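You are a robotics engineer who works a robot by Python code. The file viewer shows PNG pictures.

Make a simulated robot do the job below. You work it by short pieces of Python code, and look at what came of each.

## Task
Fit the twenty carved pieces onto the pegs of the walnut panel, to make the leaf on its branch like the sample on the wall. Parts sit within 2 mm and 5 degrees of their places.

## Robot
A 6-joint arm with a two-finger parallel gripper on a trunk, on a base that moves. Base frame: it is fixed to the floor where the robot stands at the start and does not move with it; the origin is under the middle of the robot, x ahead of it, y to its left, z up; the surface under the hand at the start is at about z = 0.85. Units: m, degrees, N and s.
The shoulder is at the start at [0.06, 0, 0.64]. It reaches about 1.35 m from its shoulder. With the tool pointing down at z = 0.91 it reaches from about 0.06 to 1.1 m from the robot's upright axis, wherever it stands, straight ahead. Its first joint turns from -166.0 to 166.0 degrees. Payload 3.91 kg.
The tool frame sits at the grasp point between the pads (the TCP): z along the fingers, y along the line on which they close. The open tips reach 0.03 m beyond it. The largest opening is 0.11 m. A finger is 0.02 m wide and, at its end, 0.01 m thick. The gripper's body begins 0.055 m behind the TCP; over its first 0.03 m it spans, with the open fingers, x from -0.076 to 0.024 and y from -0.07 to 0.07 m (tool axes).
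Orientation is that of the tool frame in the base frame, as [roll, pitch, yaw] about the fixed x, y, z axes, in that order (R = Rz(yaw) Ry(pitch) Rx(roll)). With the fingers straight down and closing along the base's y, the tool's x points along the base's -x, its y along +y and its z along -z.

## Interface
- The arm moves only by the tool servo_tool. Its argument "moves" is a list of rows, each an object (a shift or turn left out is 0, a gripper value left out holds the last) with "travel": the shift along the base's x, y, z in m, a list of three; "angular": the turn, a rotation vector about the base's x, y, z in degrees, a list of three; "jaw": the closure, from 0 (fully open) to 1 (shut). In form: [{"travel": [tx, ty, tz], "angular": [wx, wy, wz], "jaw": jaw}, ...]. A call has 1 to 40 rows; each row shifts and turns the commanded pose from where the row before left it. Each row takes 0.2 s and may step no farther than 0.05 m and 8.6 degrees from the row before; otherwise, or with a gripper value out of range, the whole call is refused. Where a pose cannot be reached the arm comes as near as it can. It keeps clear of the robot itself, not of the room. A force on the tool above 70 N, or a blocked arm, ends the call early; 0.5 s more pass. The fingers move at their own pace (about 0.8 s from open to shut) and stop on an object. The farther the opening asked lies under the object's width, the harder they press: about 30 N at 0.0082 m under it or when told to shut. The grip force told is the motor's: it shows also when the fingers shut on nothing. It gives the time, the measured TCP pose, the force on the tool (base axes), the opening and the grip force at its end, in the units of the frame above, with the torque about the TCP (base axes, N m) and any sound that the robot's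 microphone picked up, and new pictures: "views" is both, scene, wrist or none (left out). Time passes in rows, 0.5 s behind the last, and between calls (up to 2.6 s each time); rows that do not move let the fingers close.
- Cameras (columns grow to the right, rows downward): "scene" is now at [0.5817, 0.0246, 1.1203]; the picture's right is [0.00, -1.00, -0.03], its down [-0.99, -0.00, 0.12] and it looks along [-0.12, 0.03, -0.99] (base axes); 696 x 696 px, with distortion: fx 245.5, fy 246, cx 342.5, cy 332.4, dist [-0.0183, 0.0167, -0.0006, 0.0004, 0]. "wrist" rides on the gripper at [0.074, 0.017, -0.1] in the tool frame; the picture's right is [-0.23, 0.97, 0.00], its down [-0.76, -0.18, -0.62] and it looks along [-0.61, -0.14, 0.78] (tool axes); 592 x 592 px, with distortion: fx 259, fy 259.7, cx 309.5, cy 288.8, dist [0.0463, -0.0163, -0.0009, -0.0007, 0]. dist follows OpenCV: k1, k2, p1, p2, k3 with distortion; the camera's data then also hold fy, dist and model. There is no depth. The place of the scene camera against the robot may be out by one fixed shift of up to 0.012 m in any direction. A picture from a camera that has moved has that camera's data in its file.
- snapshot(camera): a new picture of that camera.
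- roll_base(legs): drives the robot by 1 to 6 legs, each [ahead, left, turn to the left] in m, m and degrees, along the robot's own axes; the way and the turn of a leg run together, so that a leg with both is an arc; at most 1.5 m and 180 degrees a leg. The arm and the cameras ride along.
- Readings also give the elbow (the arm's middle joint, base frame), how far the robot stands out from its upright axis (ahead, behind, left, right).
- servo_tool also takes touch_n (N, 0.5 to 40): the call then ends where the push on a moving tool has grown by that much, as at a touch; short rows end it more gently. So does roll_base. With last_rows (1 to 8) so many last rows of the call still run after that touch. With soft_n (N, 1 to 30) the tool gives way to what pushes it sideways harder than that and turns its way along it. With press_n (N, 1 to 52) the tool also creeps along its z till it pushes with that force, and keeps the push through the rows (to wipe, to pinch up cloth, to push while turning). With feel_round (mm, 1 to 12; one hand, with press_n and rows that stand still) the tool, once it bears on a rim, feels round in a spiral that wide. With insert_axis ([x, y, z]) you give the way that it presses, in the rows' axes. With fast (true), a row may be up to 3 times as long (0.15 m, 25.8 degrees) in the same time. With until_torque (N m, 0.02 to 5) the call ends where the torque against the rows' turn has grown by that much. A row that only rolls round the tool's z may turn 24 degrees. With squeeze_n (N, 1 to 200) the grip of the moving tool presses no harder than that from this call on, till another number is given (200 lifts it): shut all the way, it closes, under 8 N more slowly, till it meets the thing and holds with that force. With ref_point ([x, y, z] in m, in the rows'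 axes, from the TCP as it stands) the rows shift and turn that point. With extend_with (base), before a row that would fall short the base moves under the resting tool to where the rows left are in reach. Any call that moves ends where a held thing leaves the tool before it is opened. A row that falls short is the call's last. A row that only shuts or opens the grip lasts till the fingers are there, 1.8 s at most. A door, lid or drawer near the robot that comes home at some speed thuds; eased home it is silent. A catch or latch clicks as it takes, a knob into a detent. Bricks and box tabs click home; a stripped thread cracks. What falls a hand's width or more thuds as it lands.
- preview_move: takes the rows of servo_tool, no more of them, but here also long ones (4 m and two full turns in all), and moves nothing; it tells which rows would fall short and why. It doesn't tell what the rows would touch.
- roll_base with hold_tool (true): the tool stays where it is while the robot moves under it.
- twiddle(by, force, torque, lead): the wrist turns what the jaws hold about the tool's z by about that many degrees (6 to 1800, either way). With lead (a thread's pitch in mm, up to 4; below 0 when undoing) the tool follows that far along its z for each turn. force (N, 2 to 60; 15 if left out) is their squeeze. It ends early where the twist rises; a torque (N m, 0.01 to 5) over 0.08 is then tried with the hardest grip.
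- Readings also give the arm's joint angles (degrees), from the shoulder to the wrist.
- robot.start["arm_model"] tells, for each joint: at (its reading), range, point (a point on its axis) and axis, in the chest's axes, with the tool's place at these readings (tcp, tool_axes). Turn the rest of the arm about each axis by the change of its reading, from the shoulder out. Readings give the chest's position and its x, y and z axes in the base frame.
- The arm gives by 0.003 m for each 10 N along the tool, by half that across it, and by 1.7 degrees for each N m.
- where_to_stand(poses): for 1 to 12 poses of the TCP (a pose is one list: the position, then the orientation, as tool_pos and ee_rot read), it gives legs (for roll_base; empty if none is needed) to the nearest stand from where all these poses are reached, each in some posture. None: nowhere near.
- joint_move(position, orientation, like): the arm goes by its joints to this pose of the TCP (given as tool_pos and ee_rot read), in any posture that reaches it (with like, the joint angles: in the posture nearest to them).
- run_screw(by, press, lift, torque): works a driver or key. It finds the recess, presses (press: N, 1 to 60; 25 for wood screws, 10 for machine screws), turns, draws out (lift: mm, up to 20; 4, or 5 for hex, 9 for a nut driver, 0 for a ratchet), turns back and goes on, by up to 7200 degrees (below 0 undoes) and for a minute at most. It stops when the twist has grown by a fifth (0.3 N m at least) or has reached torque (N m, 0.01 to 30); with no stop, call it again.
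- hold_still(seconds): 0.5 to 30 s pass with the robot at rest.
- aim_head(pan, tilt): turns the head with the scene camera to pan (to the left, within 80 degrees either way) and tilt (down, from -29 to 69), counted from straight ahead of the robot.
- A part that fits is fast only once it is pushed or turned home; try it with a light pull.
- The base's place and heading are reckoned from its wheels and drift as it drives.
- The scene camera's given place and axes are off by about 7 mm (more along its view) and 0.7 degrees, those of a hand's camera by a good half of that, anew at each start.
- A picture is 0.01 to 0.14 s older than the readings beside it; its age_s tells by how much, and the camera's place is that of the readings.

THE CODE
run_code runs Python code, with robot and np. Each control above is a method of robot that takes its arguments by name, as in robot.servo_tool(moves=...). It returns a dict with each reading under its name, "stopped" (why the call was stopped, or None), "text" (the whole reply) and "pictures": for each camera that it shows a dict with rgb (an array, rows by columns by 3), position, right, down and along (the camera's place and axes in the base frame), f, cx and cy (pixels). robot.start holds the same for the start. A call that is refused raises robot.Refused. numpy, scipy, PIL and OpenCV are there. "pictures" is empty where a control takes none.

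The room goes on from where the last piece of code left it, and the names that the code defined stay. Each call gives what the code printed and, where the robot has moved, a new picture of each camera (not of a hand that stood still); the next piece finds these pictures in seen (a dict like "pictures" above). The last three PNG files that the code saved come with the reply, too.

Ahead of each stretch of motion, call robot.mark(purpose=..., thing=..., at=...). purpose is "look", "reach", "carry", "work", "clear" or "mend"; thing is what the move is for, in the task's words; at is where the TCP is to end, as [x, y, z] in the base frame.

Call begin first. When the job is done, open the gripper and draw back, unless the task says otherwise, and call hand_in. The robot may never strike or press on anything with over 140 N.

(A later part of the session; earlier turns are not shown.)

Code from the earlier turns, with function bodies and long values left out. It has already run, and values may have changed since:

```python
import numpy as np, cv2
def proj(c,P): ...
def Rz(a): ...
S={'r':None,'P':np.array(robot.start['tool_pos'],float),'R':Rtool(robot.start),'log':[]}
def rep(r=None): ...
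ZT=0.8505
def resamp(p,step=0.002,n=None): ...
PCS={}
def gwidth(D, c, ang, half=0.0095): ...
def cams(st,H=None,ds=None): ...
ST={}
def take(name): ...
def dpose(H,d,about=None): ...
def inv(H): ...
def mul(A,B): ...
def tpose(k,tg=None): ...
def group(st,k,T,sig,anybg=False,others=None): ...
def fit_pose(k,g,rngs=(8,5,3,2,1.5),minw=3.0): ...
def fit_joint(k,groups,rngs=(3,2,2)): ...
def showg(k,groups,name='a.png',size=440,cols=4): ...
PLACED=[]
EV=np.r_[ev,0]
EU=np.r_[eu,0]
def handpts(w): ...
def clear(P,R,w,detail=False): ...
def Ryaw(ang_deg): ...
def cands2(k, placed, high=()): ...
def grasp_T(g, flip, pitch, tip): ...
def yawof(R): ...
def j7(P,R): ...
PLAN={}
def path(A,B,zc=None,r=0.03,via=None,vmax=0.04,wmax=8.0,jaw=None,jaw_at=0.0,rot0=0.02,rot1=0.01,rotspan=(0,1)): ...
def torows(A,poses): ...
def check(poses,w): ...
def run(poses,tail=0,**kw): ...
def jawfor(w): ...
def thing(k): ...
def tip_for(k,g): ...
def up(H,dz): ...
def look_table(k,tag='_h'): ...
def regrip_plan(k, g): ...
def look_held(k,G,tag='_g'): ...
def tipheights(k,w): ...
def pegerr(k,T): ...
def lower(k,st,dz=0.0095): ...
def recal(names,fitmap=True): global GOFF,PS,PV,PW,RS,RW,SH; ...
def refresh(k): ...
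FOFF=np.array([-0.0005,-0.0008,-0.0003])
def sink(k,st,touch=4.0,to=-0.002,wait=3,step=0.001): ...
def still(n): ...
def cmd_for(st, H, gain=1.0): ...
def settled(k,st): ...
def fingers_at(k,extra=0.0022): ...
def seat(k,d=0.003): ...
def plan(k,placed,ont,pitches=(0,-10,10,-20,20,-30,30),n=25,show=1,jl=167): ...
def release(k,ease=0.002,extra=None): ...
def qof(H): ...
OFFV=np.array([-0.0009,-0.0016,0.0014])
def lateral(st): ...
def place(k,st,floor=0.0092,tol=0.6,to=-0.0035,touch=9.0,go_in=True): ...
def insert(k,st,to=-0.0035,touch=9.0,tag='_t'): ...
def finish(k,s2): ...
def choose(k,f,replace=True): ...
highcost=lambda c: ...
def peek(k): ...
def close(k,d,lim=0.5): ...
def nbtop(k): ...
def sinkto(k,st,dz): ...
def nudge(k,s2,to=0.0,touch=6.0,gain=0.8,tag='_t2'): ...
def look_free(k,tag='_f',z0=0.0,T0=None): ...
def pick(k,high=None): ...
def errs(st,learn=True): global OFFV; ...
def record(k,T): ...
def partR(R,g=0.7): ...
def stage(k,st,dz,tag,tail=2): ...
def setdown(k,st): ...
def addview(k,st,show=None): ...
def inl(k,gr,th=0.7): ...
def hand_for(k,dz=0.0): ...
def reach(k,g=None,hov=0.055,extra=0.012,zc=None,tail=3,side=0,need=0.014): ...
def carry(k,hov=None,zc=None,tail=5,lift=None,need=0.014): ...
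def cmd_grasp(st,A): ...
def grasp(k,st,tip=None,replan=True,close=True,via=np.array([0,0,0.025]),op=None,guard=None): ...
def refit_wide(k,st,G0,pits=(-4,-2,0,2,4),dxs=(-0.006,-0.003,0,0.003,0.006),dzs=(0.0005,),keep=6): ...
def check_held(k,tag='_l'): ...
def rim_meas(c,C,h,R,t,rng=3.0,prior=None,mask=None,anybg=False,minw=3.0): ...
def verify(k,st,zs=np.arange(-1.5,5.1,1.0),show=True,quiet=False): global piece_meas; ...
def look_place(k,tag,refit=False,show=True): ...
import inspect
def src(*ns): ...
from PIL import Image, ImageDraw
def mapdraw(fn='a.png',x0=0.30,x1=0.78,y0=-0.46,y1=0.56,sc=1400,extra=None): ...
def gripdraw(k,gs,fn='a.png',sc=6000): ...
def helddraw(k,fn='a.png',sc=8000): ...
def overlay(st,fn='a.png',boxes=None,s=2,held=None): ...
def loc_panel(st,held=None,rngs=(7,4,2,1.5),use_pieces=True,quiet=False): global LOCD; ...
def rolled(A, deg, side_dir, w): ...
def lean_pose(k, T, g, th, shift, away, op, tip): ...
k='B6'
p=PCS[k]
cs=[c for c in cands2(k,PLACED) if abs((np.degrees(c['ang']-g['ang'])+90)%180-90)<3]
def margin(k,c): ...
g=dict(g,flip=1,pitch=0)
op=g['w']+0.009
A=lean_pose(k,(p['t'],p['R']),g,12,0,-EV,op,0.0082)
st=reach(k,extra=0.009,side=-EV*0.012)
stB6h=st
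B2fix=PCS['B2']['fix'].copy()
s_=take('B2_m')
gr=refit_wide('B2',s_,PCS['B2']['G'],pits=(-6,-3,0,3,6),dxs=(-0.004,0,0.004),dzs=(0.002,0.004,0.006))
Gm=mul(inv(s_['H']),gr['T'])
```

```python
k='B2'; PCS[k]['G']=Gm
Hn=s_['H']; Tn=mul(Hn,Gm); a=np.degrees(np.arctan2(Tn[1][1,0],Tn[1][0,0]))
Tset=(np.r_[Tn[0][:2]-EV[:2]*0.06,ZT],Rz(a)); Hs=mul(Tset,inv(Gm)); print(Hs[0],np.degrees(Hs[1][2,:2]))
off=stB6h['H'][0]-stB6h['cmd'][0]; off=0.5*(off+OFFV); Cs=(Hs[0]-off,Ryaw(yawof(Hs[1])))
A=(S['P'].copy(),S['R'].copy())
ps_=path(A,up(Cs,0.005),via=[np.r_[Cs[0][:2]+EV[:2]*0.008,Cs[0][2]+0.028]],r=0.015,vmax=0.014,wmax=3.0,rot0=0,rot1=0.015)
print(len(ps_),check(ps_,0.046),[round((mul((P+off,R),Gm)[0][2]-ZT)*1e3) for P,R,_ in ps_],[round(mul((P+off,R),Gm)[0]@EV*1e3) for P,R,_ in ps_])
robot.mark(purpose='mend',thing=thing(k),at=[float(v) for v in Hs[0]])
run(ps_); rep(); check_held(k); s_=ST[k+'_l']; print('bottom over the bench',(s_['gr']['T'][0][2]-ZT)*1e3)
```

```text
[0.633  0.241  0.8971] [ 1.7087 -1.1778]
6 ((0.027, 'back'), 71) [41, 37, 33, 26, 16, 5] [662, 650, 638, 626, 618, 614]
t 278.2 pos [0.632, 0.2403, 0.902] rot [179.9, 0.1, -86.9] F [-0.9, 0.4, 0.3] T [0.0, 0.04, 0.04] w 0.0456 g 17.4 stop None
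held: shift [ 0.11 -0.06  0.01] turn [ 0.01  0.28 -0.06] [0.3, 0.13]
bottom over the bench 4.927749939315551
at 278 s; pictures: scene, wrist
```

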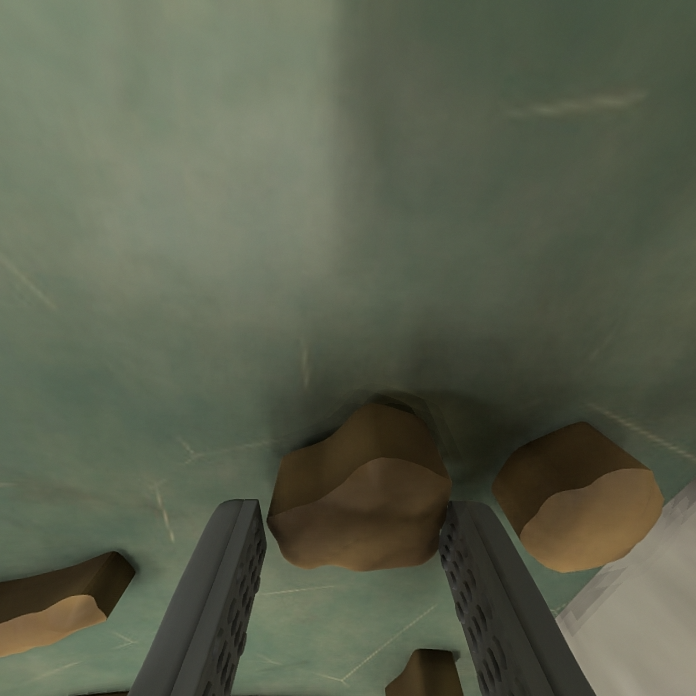

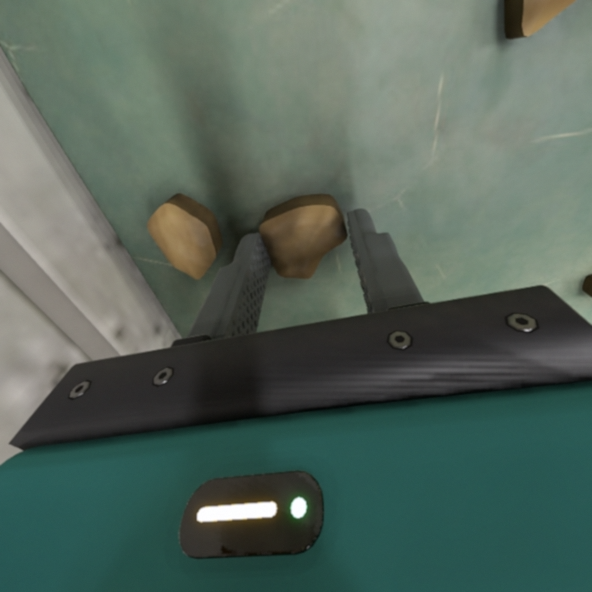

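```python
sB6v=ST['B2_l']
P0,R0=S['P'].copy(),S['R'].copy(); jw=jawfor(0.0535)
run([(P0-[0,0,.003],R0,None),(P0-[0,0,.0052],R0,None),(P0-[0,0,.0052],R0,None),(P0-[0,0,.0052],R0,jw),(P0-[0,0,.009],R0,None),(P0-[0,0,.0132],R0,None),(P0-[0,0,.0132],R0,None),(P0-[0,0,.0132],R0,1.0)]); rep()
s_=take('B2_g2'); G0=(PCS[k]['G'][0]-[0,0,0.0082],PCS[k]['G'][1])
gr=refit_wide(k,s_,G0,pits=(0,),dxs=(-0.002,0,0.002),dzs=(-0.002,0,0.002)); PCS[k]['G']=mul(inv(s_['H']),gr['T']); print(PCS[k]['G'][0],gr['T'][0],np.degrees(gr['T'][1][:2,2])); fingers_at(k)
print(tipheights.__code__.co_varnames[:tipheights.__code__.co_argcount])
```

```text
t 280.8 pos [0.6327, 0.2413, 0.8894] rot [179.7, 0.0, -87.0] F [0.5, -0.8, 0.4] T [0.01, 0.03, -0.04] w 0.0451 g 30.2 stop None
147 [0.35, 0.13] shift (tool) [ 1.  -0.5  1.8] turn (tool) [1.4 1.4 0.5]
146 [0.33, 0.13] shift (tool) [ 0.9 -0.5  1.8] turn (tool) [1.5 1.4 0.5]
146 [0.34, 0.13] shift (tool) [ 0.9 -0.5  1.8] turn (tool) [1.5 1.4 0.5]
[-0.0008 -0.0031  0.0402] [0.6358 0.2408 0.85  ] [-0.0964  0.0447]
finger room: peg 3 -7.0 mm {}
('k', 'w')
at 281 s; pictures: scene, wrist, a.png
```

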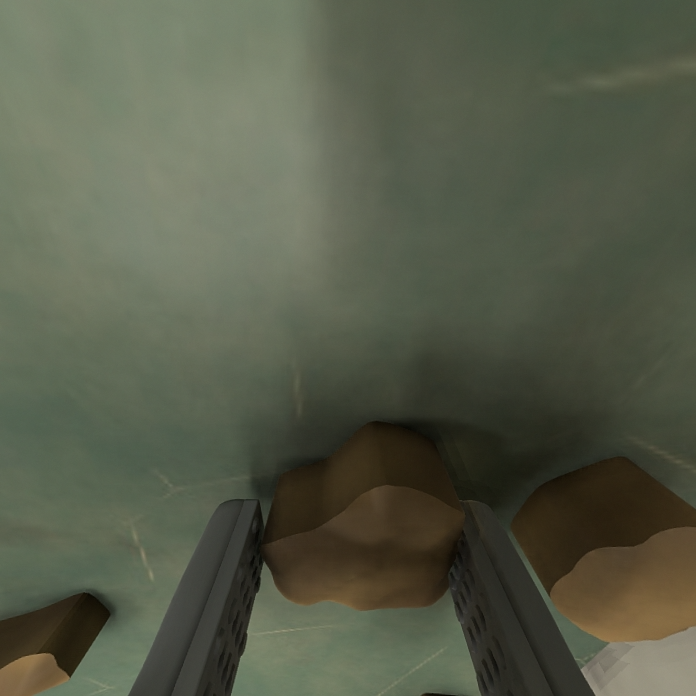

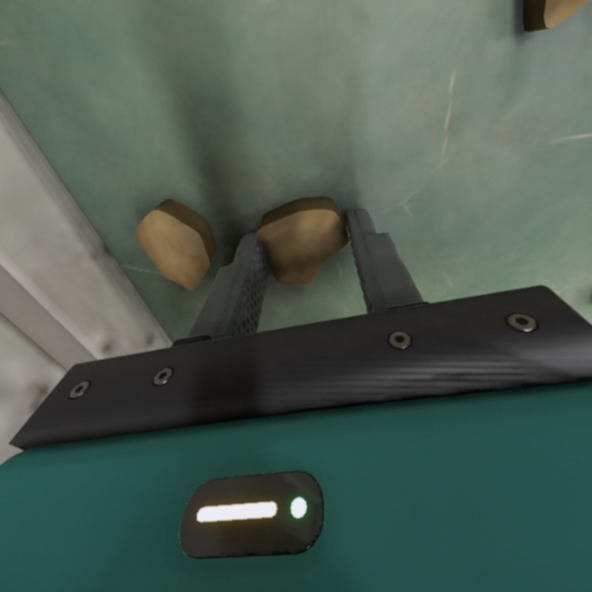

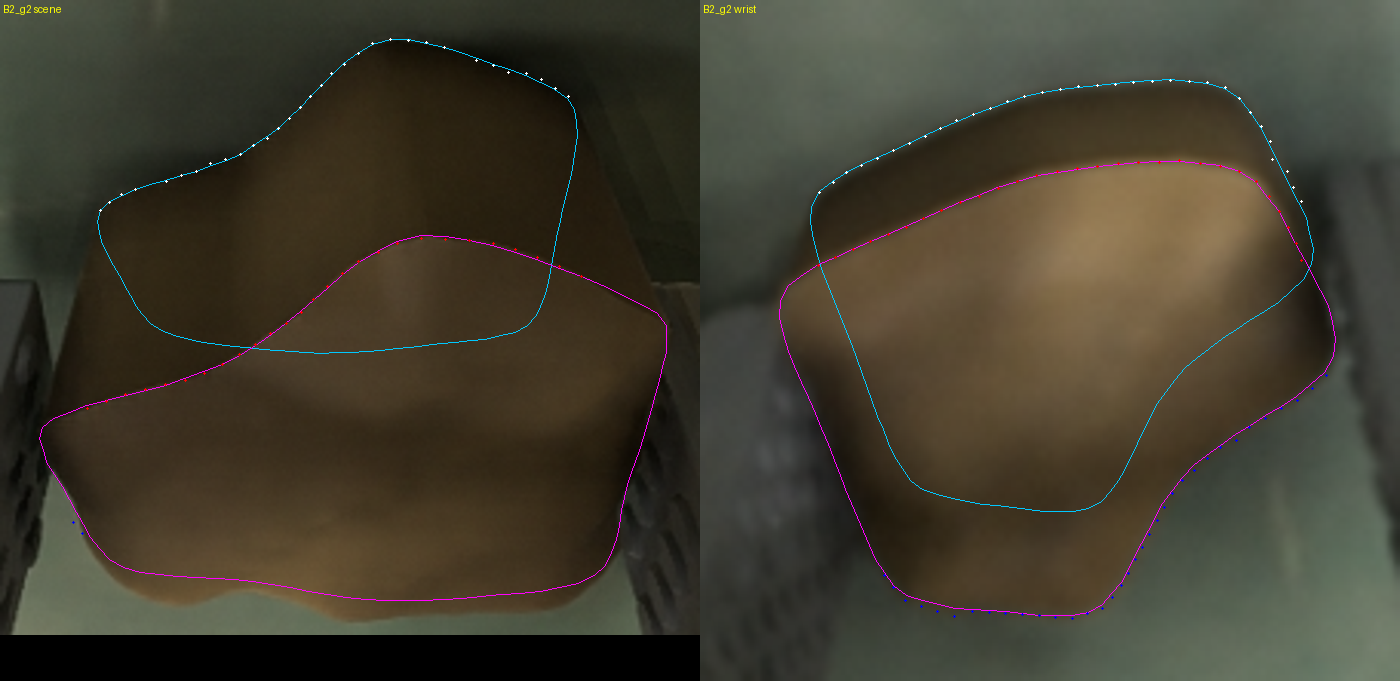

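```python
import linecache
def define(code,name):
    fn='<def_%s_%d>'%(name,len(linecache.cache)); linecache.cache[fn]=(len(code),None,code.splitlines(True),fn); exec(compile(code,fn,'exec'),globals())
define(inspect.getsource(reach).replace('jaw_at=0.035','jaw_at=0.13'),'reach')
define(inspect.getsource(carry).replace("purpose='carry'","purpose=PURP"),'carry'); PURP='mend'
PCS['B6']['groups'].append(addview('B6',sB6v))
p=PCS['B2']; p['tg']=p['tg']+0.7*(B2fix-p['tg']); p.pop('fix'); p.pop('at')
st=carry('B2'); PURP='carry'
```

```text
B6 res 0.12 [62, 89] h [15.5 15.7 16.1]
carry B2 36 rows (0.014, 'sample') 158
t 290.4 pos [0.5387, -0.0384, 0.9251] rot [179.9, 0.0, 17.8] F [-0.3, -0.2, 0.3] T [-0.01, -0.07, -0.02] w 0.0451 g 30.3 stop None
loc B2_p d [ 0.  -0.   0.  -0.3 -0.7  2.2] sd [0.03 0.05 0.05] ds [-0.04 -0.01  0.02] [(249, 0.11), (200, 0.09), (174, 0.67)]
   hand-read [ 0.01 -1.67 -0.03]
 in hand moved [-0.04 -0.04  0.01] [ 0.1 -0.   0. ] [0.26, 0.23] | holes off pegs [[0.74, -3.08, 16.0], [0.71, -3.13, 16.04]]
   H-cmd [-0.9 -6.6  1.5] OFFV [-1.4 -4.7 -0. ]
at 290 s; pictures: scene, wrist, a.png
```

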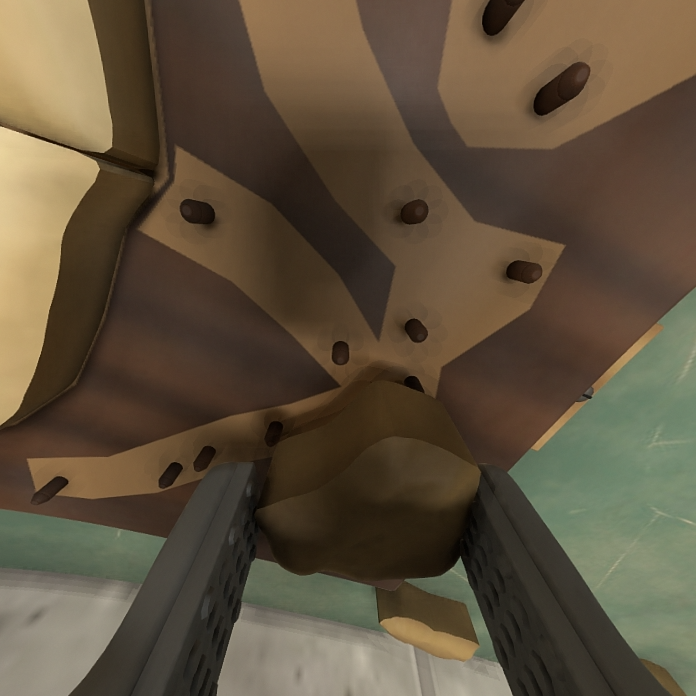

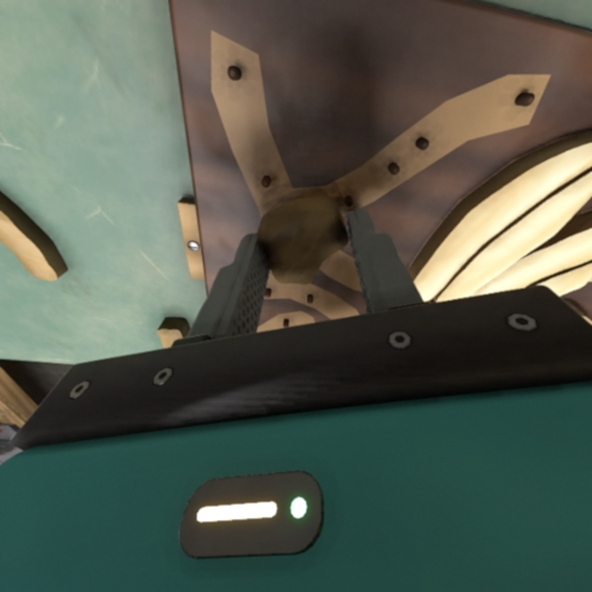

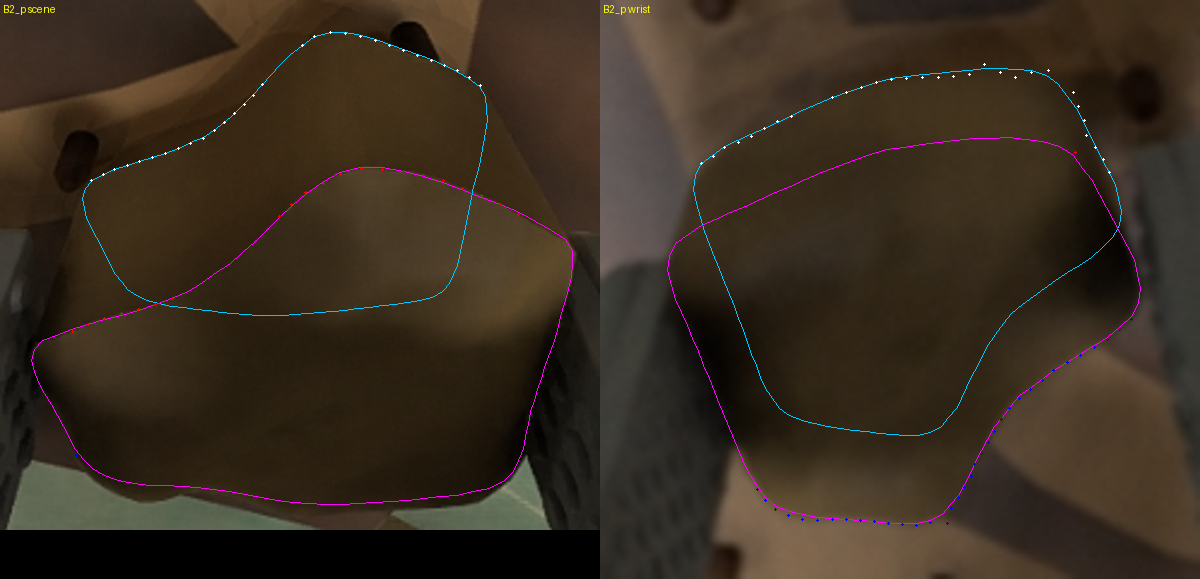

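```python
s2=setdown('B2',st)
```

```text
loc B2_r d [ 0.   0.  -0.   0.3 -0.4  2.7] sd [0.03 0.04 0.05] ds [-0.05  0.    0.01] [(227, 0.14), (190, 0.08), (96, 0.57)]
   hand-read [-0.04 -1.5  -0.28]
 in hand moved [ 0.01 -0.01  0.01] [-0.  -0.1 -0. ] [0.23, 0.33] | holes off pegs [[0.21, 0.38, 7.69], [0.18, 0.33, 8.0]]
t 293.7 F [-1.5, -2.5, 7.0] T [-0.17, 0.0, 0.01]  
loc B2_t d [ 0.  -0.   0.  -0.3  0.3  2.3] sd [0.03 0.03 0.04] ds [-0.04  0.02  0.01] [(214, 0.15), (189, 0.08), (76, 0.49)]
   hand-read [-0.07 -1.95  0.83]
 in hand moved [ 0.07  0.05 -0.03] [ 0.  -0.   0.2] [0.24, 0.26] | holes off pegs [[-0.37, 0.33, -0.38], [-0.38, 0.31, -0.37]]
 piece itself: [[-0.26, 0.43, -0.4], [-0.34, 0.3, -0.41]] tilt [0. 0.]
at 294 s; pictures: scene, wrist, a.png
```

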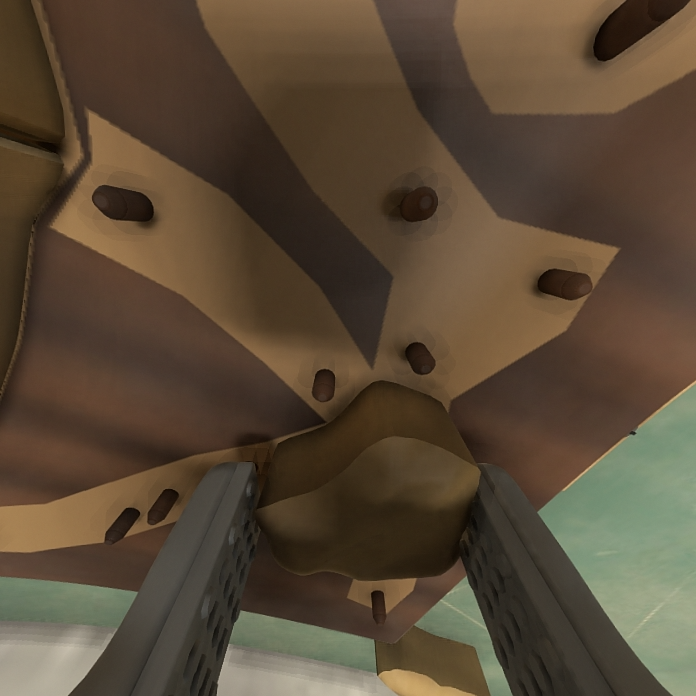

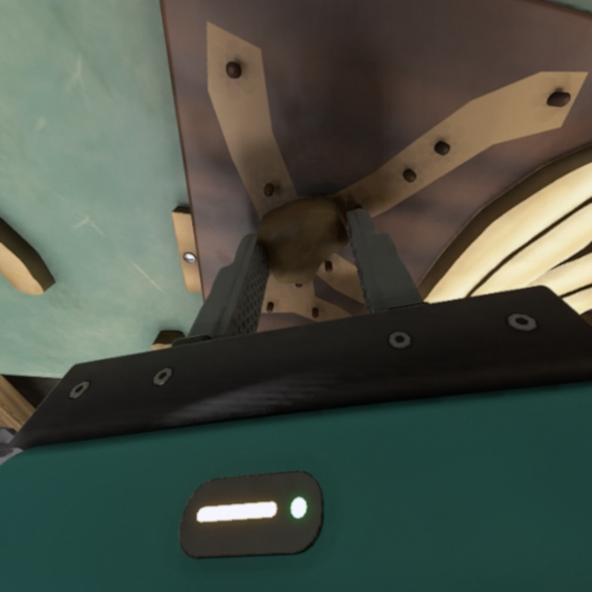

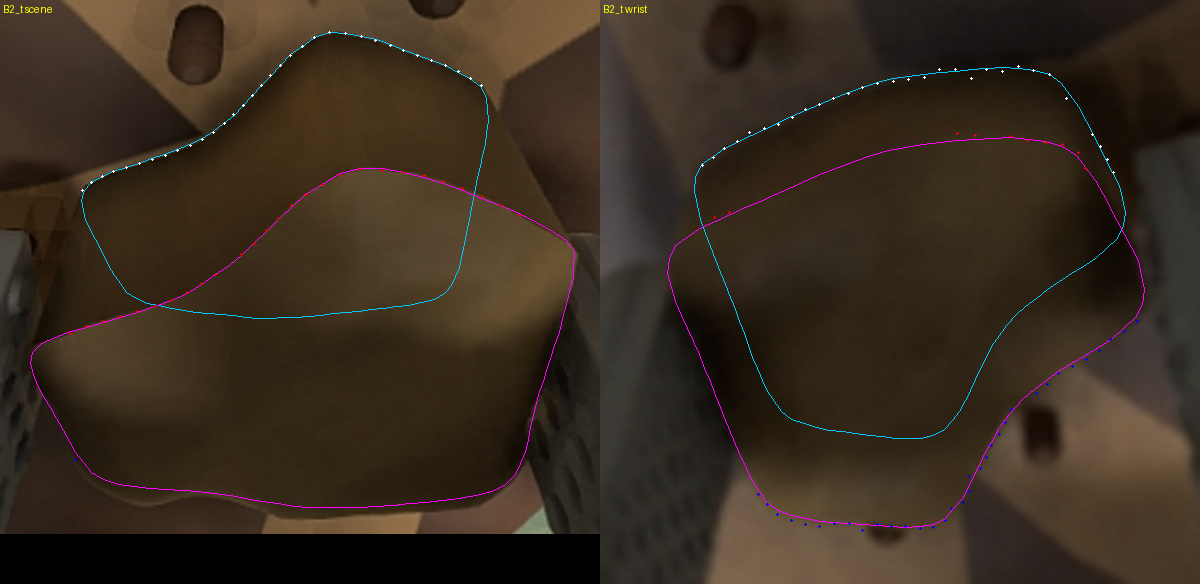

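```python
finish('B2',s2)
import cv2
def rectplane(c,O,U,V,nu,nv,step):
    uu,vv=np.meshgrid(np.arange(nu)*step,np.arange(nv)*step); P=O+uu[...,None]*U+vv[...,None]*V; P=P.reshape(-1,3)
    d=P-c['position']; ok=(d@c['along'])>0.35*np.linalg.norm(d,axis=1); q=np.full((len(P),2),-10.); q[ok]=proj(c,P[ok])
    return cv2.remap(c['rgb'],q[:,0].reshape(nv,nu).astype(np.float32),q[:,1].reshape(nv,nu).astype(np.float32),cv2.INTER_LINEAR)
ims=[]
for s_ in(stB6h,sB6v):
    for c in cams(s_):
        print(s_['name'],c['cam'],round(c['position']@EV,4),round(c['position'][2],4))
        ims.append(rectplane(c,EV*0.736+EU*-0.40+[0,0,1.05],EU,np.array([0,0,-1.]),440,440,0.0005))
Image.fromarray(np.concatenate(ims,1)).save('a.png')
```

```text
t 294.4 pos [0.5399, -0.0345, 0.9083] rot [-180.0, 0.3, 17.3] F [-0.1, -0.2, 0.1] T [-0.01, 0.0, 0.02] w 0.0522 g 0.1 stop None
B6_h scene 0.6498 0.9493
B6_h wrist 0.6346 1.0324
B2_l scene 0.5996 0.9127
B2_l wrist 0.6029 0.9997
at 294 s; pictures: scene, wrist, a.png
```

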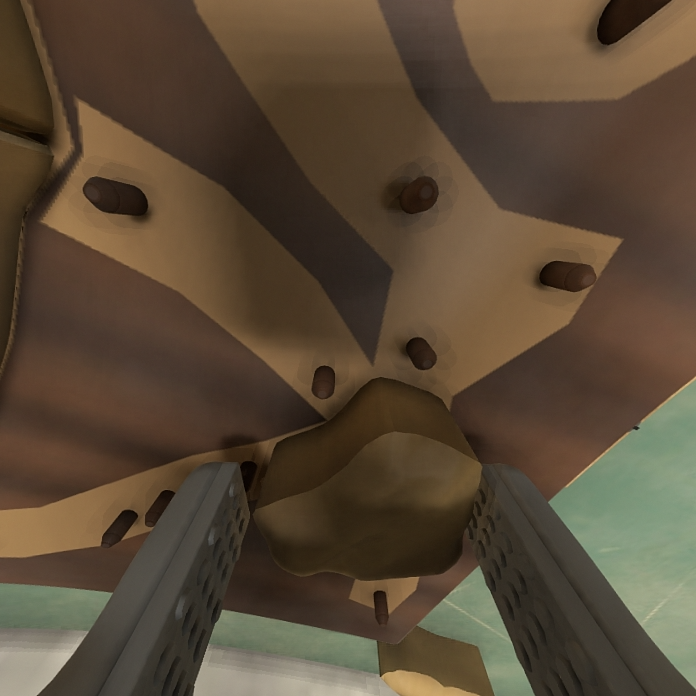

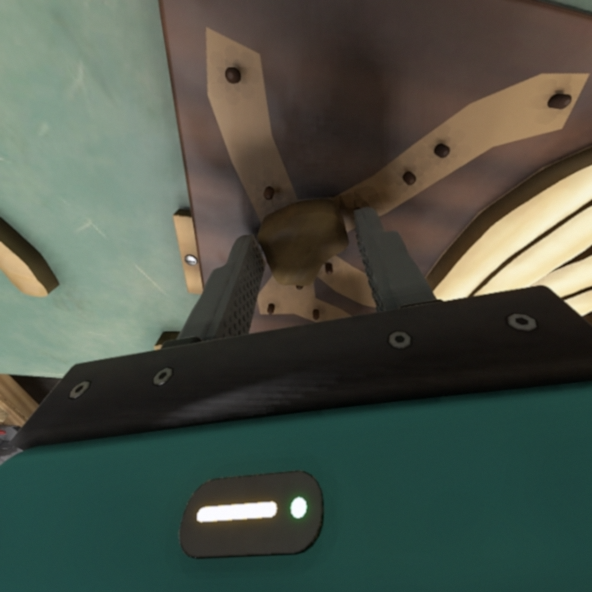

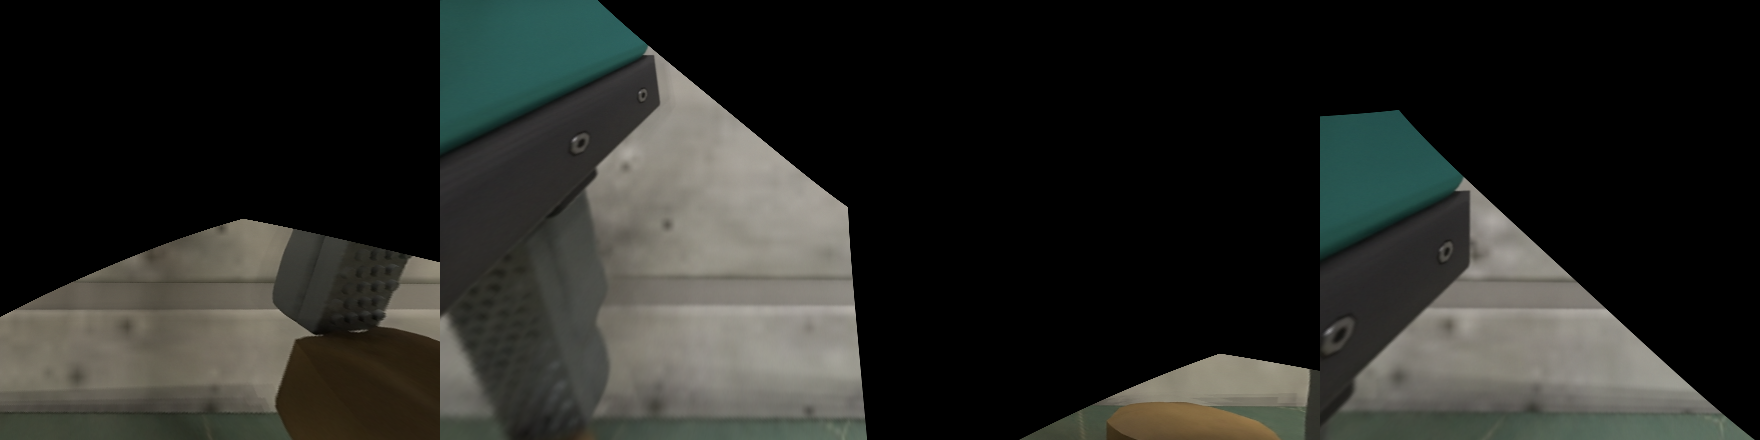

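```python
k='B6'; p=PCS[k]; g=PLAN[k]; g.pop('Gfix')
choose(k,lambda c:c['cost']+max(0.006-margin(k,c),0)*300); g=PLAN[k]; print(np.degrees(g['ang']+p['tg'][2])%180,margin(k,g))
op=g['w']+0.009; A=lean_pose(k,(p['t'],p['R']),g,12,0,-EV,op,0.0082); print(clear(*A,op,True),yawof(A[1]))
g['Gfix']=mul(inv((p['t'],p['R'])),A)
st=reach(k,extra=0.009,side=-EV*0.010,hov=0.045); errs(st)
```

```text
grip w 31.7 s -1 ov 6 span 19 wedge 0.00 peg -4.9 {} fc 201.7
58.94252773742848 0.006663870953291691
(0.008, 'back') -267.0
reach B6 35 rows (0.014, 'sample') 159
seen off by [ 0.5  0.3 -0.2] [ 0.2  -0.03 -0.21] [0.38, 0.2] [98, 103]
shape res 0.13 h [15.5 15.7 16.1]
B6 moved [-0.   -0.02  0.09] sd [0.05 0.04 0.29] res 0.04 h 15.7
inset 0.88 gap 1.60
   H-cmd [-2.1 -3.5 -1.1] OFFV [-1.6 -4.3 -0.4]
at 303 s; pictures: scene, wrist, a.png
```

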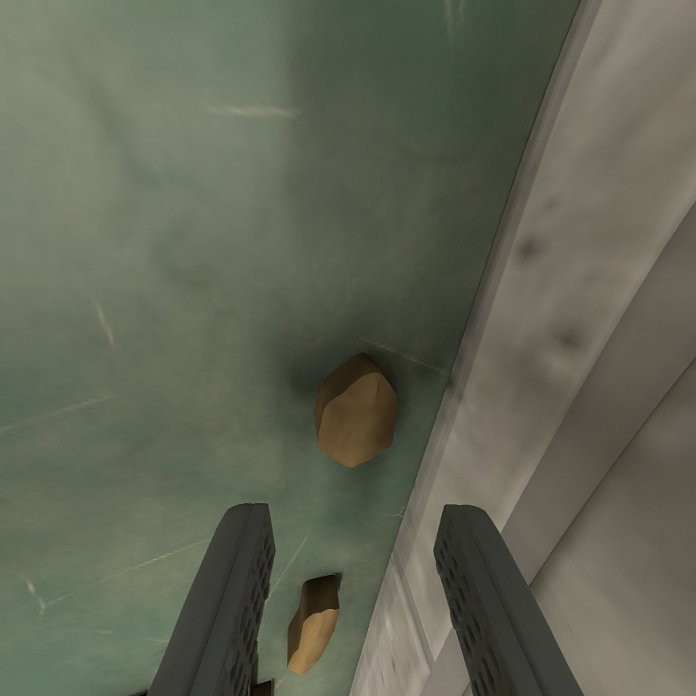

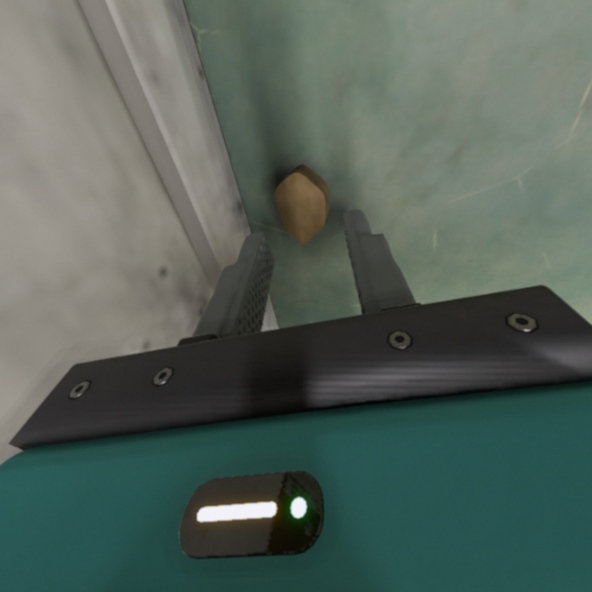

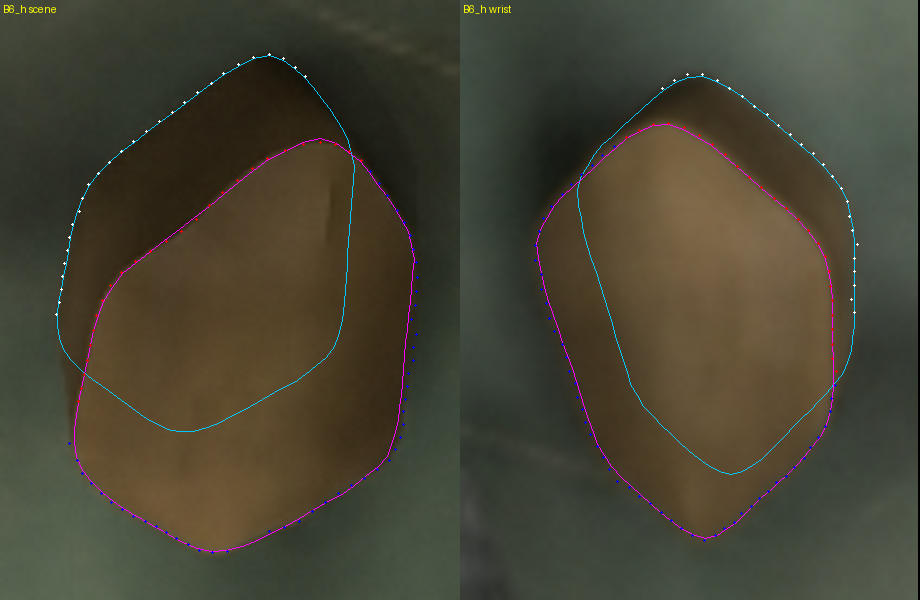

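```python
def level(T): return T[0],Rz(np.degrees(np.arctan2(T[1][1,0],T[1][0,0])))
def lean_down(k,st,th,away,op,tip,guard=6.0):
    g=PLAN[k]; T=level(st['gr']['T']); A=lean_pose(k,T,g,th,0,away,op,tip); Cm=cmd_grasp(st,A)
    ps_=path((S['P'],S['R']),Cm,via=[Cm[0]-Cm[1][:,2]*0.022],r=0.008,vmax=0.015,rot0=0,rot1=0.02,rotspan=(0,0.7))
    cl=min(clear(P+A[0]-Cm[0],R,op,True) for P,R,_ in ps_); print('clear',cl,len(ps_)); assert cl[0]>0.004
    robot.mark(purpose='reach',thing=thing(k),at=[float(v) for v in A[0]])
    n=next(i for i,q in enumerate(ps_) if q[0][2]<Cm[0][2]+0.016)
    r=run(ps_+[(Cm[0],Cm[1],None)]); rep()
    s2=take(k+'_o'); gr=group(s2,k,mul(s2['H'],mul(inv(A),T)),[.003,.003,.002,.005,.005,.03]); fit_pose(k,gr); s2['gr']=gr; showg(k,[gr],size=600)
    A2=lean_pose(k,level(gr['T']),g,th,0,away,op,tip); d=s2['H'][0]-A2[0]
    print('hand off its pose (mm): away %.1f along %.1f up %.1f'%(d@away*1e3,d@np.cross([0,0,1],away)*1e3,d[2]*1e3),gr['e']); s2['d']=d; return s2
s2=lean_down('B6',st,12,-EV,op,0.0082)
```

```text
clear (0.007, 'back') 4
t 304.1 pos [0.6948, 0.2295, 0.8876] rot [-167.8, 0.1, -86.8] F [-0.2, 0.3, 0.6] T [0.01, 0.02, 0.01] w 0.0411 g 0.1 stop None
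hand off its pose (mm): away -0.1 along 1.8 up 0.0 [0.36, 0.16]
at 304 s; pictures: scene, wrist, a.png
```

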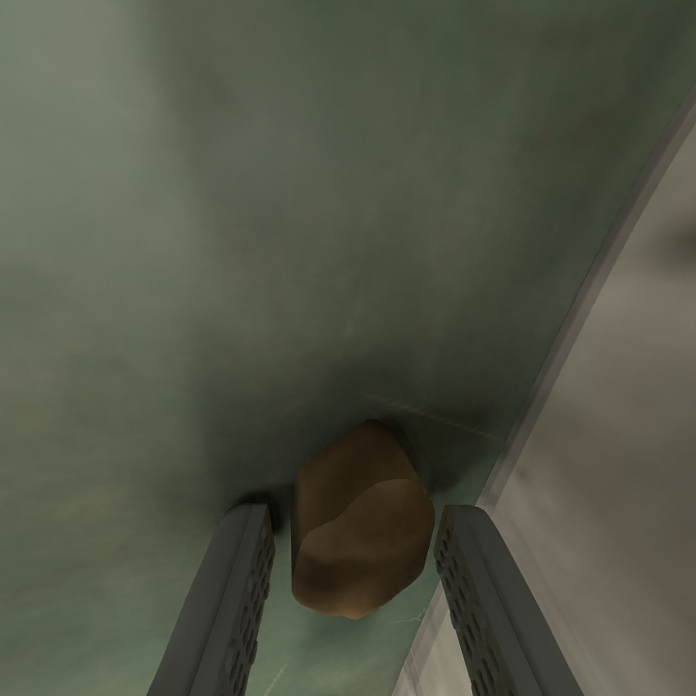

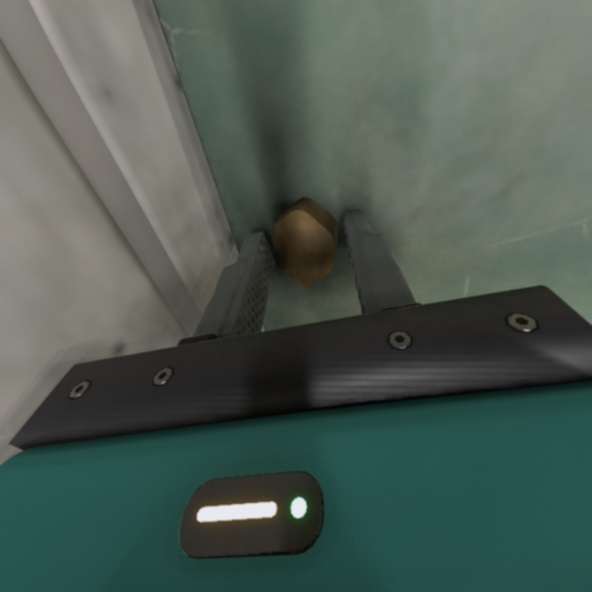

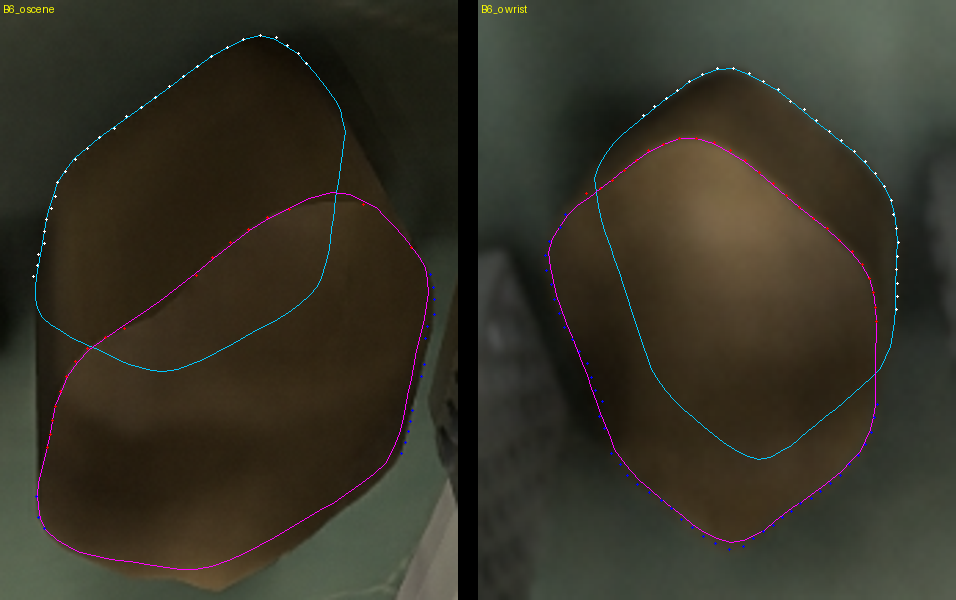

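```python
def draw_grip(k,s2,th,away,op,tip,dist,n=6):
    g=PLAN[k]; T=level(s2['gr']['T']); off=S['P']-s2['H'][0]; dR=S['R']@s2['H'][1].T; ps_=[]
    for i in range(1,n+1):
        u=i/n; A=lean_pose(k,T,g,th*(1-u),dist*u,away,op,tip); ps_.append((A[0]+off,dR@A[1],None)); cl=clear(*A,op,True); assert cl[0]>0.005,cl
    robot.mark(purpose='reach',thing=thing(k),at=[float(v) for v in A[0]])
    r=run(ps_+[(ps_[-1][0],ps_[-1][1],None)],touch_n=7.0); rep()
    if r['stopped']: print('stopped',r['stopped']); return None
    run([(S['P'],S['R'],1.0)]); rep()
    g.pop('Gfix',None); g['tip']=tip; g['G']=grasp_T(g,g['flip'],0,tip); s3=look_held(k,g['G']); fingers_at(k); return s3
st=draw_grip('B6',s2,12,-EV,op,0.0082,0.022); helddraw('B6','b.png')
```

```text
t 305.8 pos [0.6789, 0.2329, 0.8904] rot [180.0, -0.2, -87.2] F [-0.9, 0.2, 0.1] T [-0.03, 0.01, -0.01] w 0.0411 g 0.0 stop None
t 306.3 pos [0.6788, 0.2326, 0.8902] rot [179.9, -0.2, -87.2] F [0.5, -0.2, 0.3] T [0.04, 0.04, -0.03] w 0.0311 g 30.1 stop None
B6 moved [ 0.   -0.01  0.02] sd [0.05 0.04 0.28] res 0.03 h 15.7
inset 0.88 gap 1.60
in hand: off plan [ 0.7 -0.2  1. ] [ 0.28  0.13 -1.8 ] z 0.8505 tilt [-0.22  0.4 ] [0.32, 0.18] [45, 70] res 0.13
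fingertips over the bottom (mm) [9.3 9.3 9.2 9.1] h 15.7
finger room: peg 12 -5.5 mm {}
contacts x [0.0045 0.0147 0.031 ] [ 0.007  -0.0171  0.0308] w 0.0311 [-0.0005 -0.0008 -0.0003]
at 306 s; pictures: scene, wrist, a.png, b.png
```

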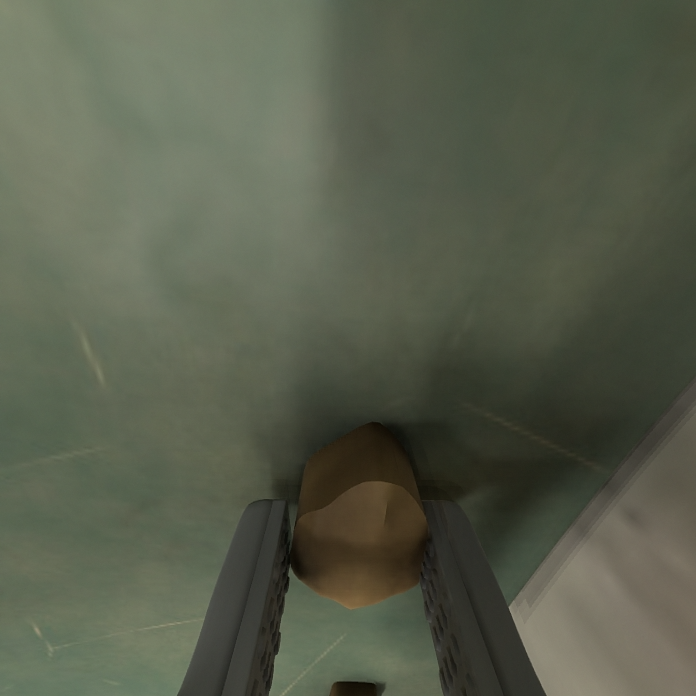

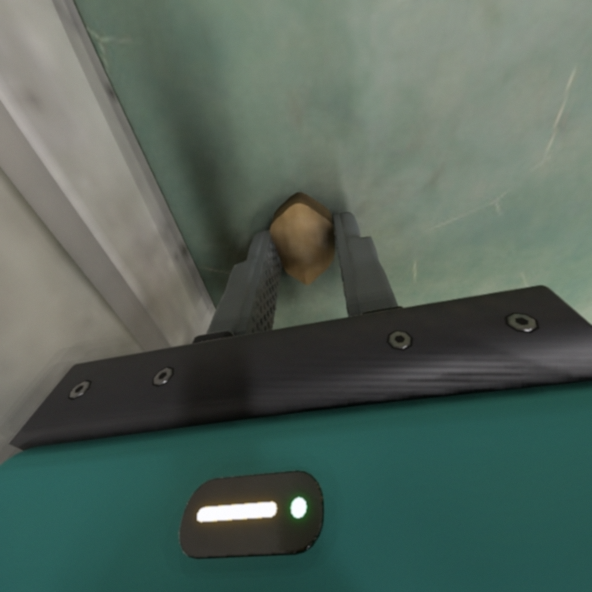

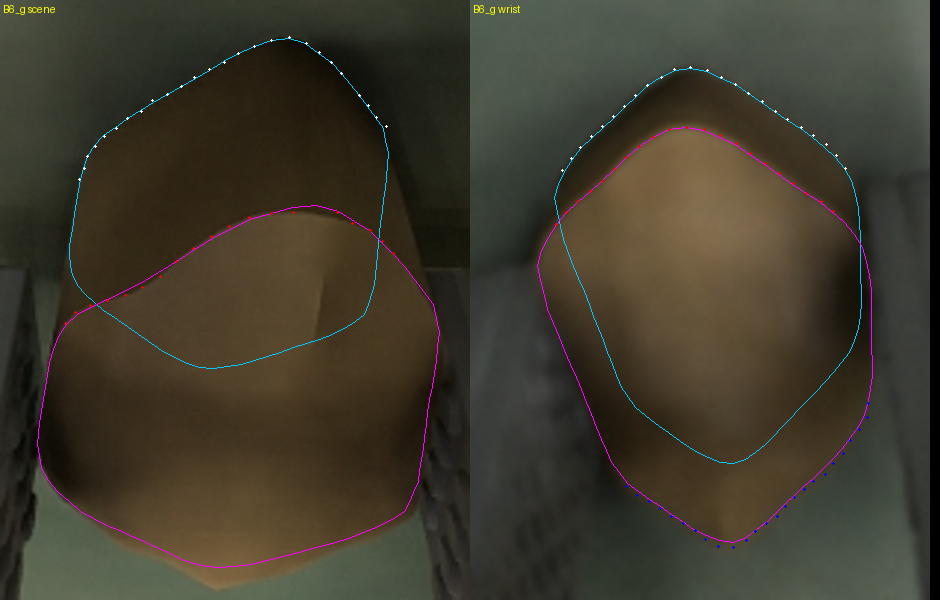

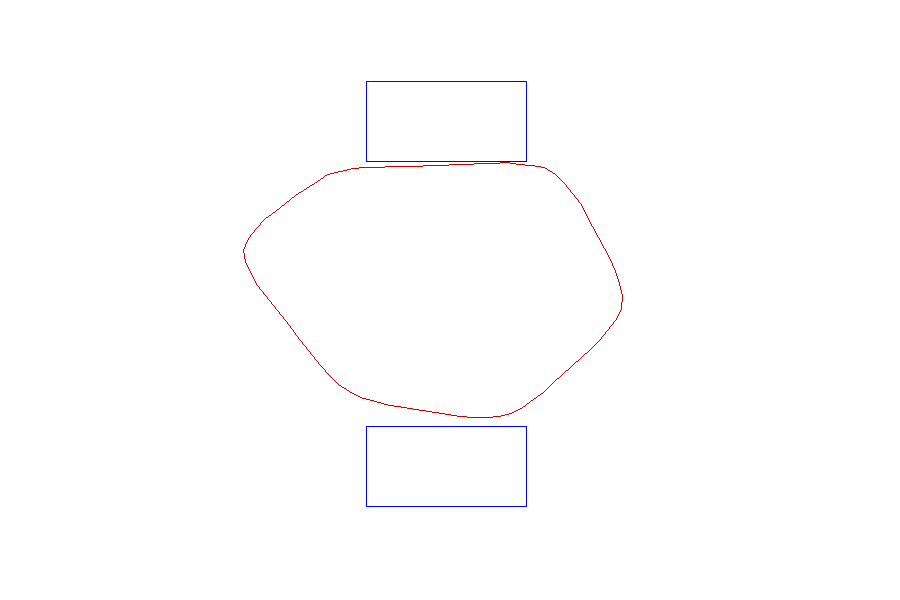

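```python
st=carry('B6',lift=[np.array([0,0,0.008])-EV*0.002,np.array([0,0,0.024])-EV*0.012])
overlay(st,'b.png',[(100,250,600,696),(100,50,500,330)],s=2)
```

```text
lift ((0.012, 'back'), 72)
carry B6 11 rows (0.021, 'back') 150
t 310.5 pos [0.4903, -0.0252, 0.9312] rot [180.0, 0.3, -33.1] F [-0.2, 0.2, -0.9] T [0.0, -0.02, -0.02] w 0.0311 g 30.4 stop None
loc B6_p d [-0.  -0.  -0.  -0.8 -0.1  1.6] sd [0.03 0.04 0.04] ds [-0.08 -0.01  0.01] [(254, 0.09), (222, 0.09), (201, 0.52)]
   hand-read [-0.52 -2.26 -0.16]
 in hand moved [ 0.09 -0.07 -0.13] [-0.  -0.1 -0.1] [0.14, 0.18] | holes off pegs [[-1.43, -1.64, 23.51], [-1.28, -1.46, 23.57]]
   H-cmd [-3.  -5.8 -1.2] OFFV [-2.1 -4.8 -0.7]
at 311 s; pictures: scene, wrist, a.png, b.png
```

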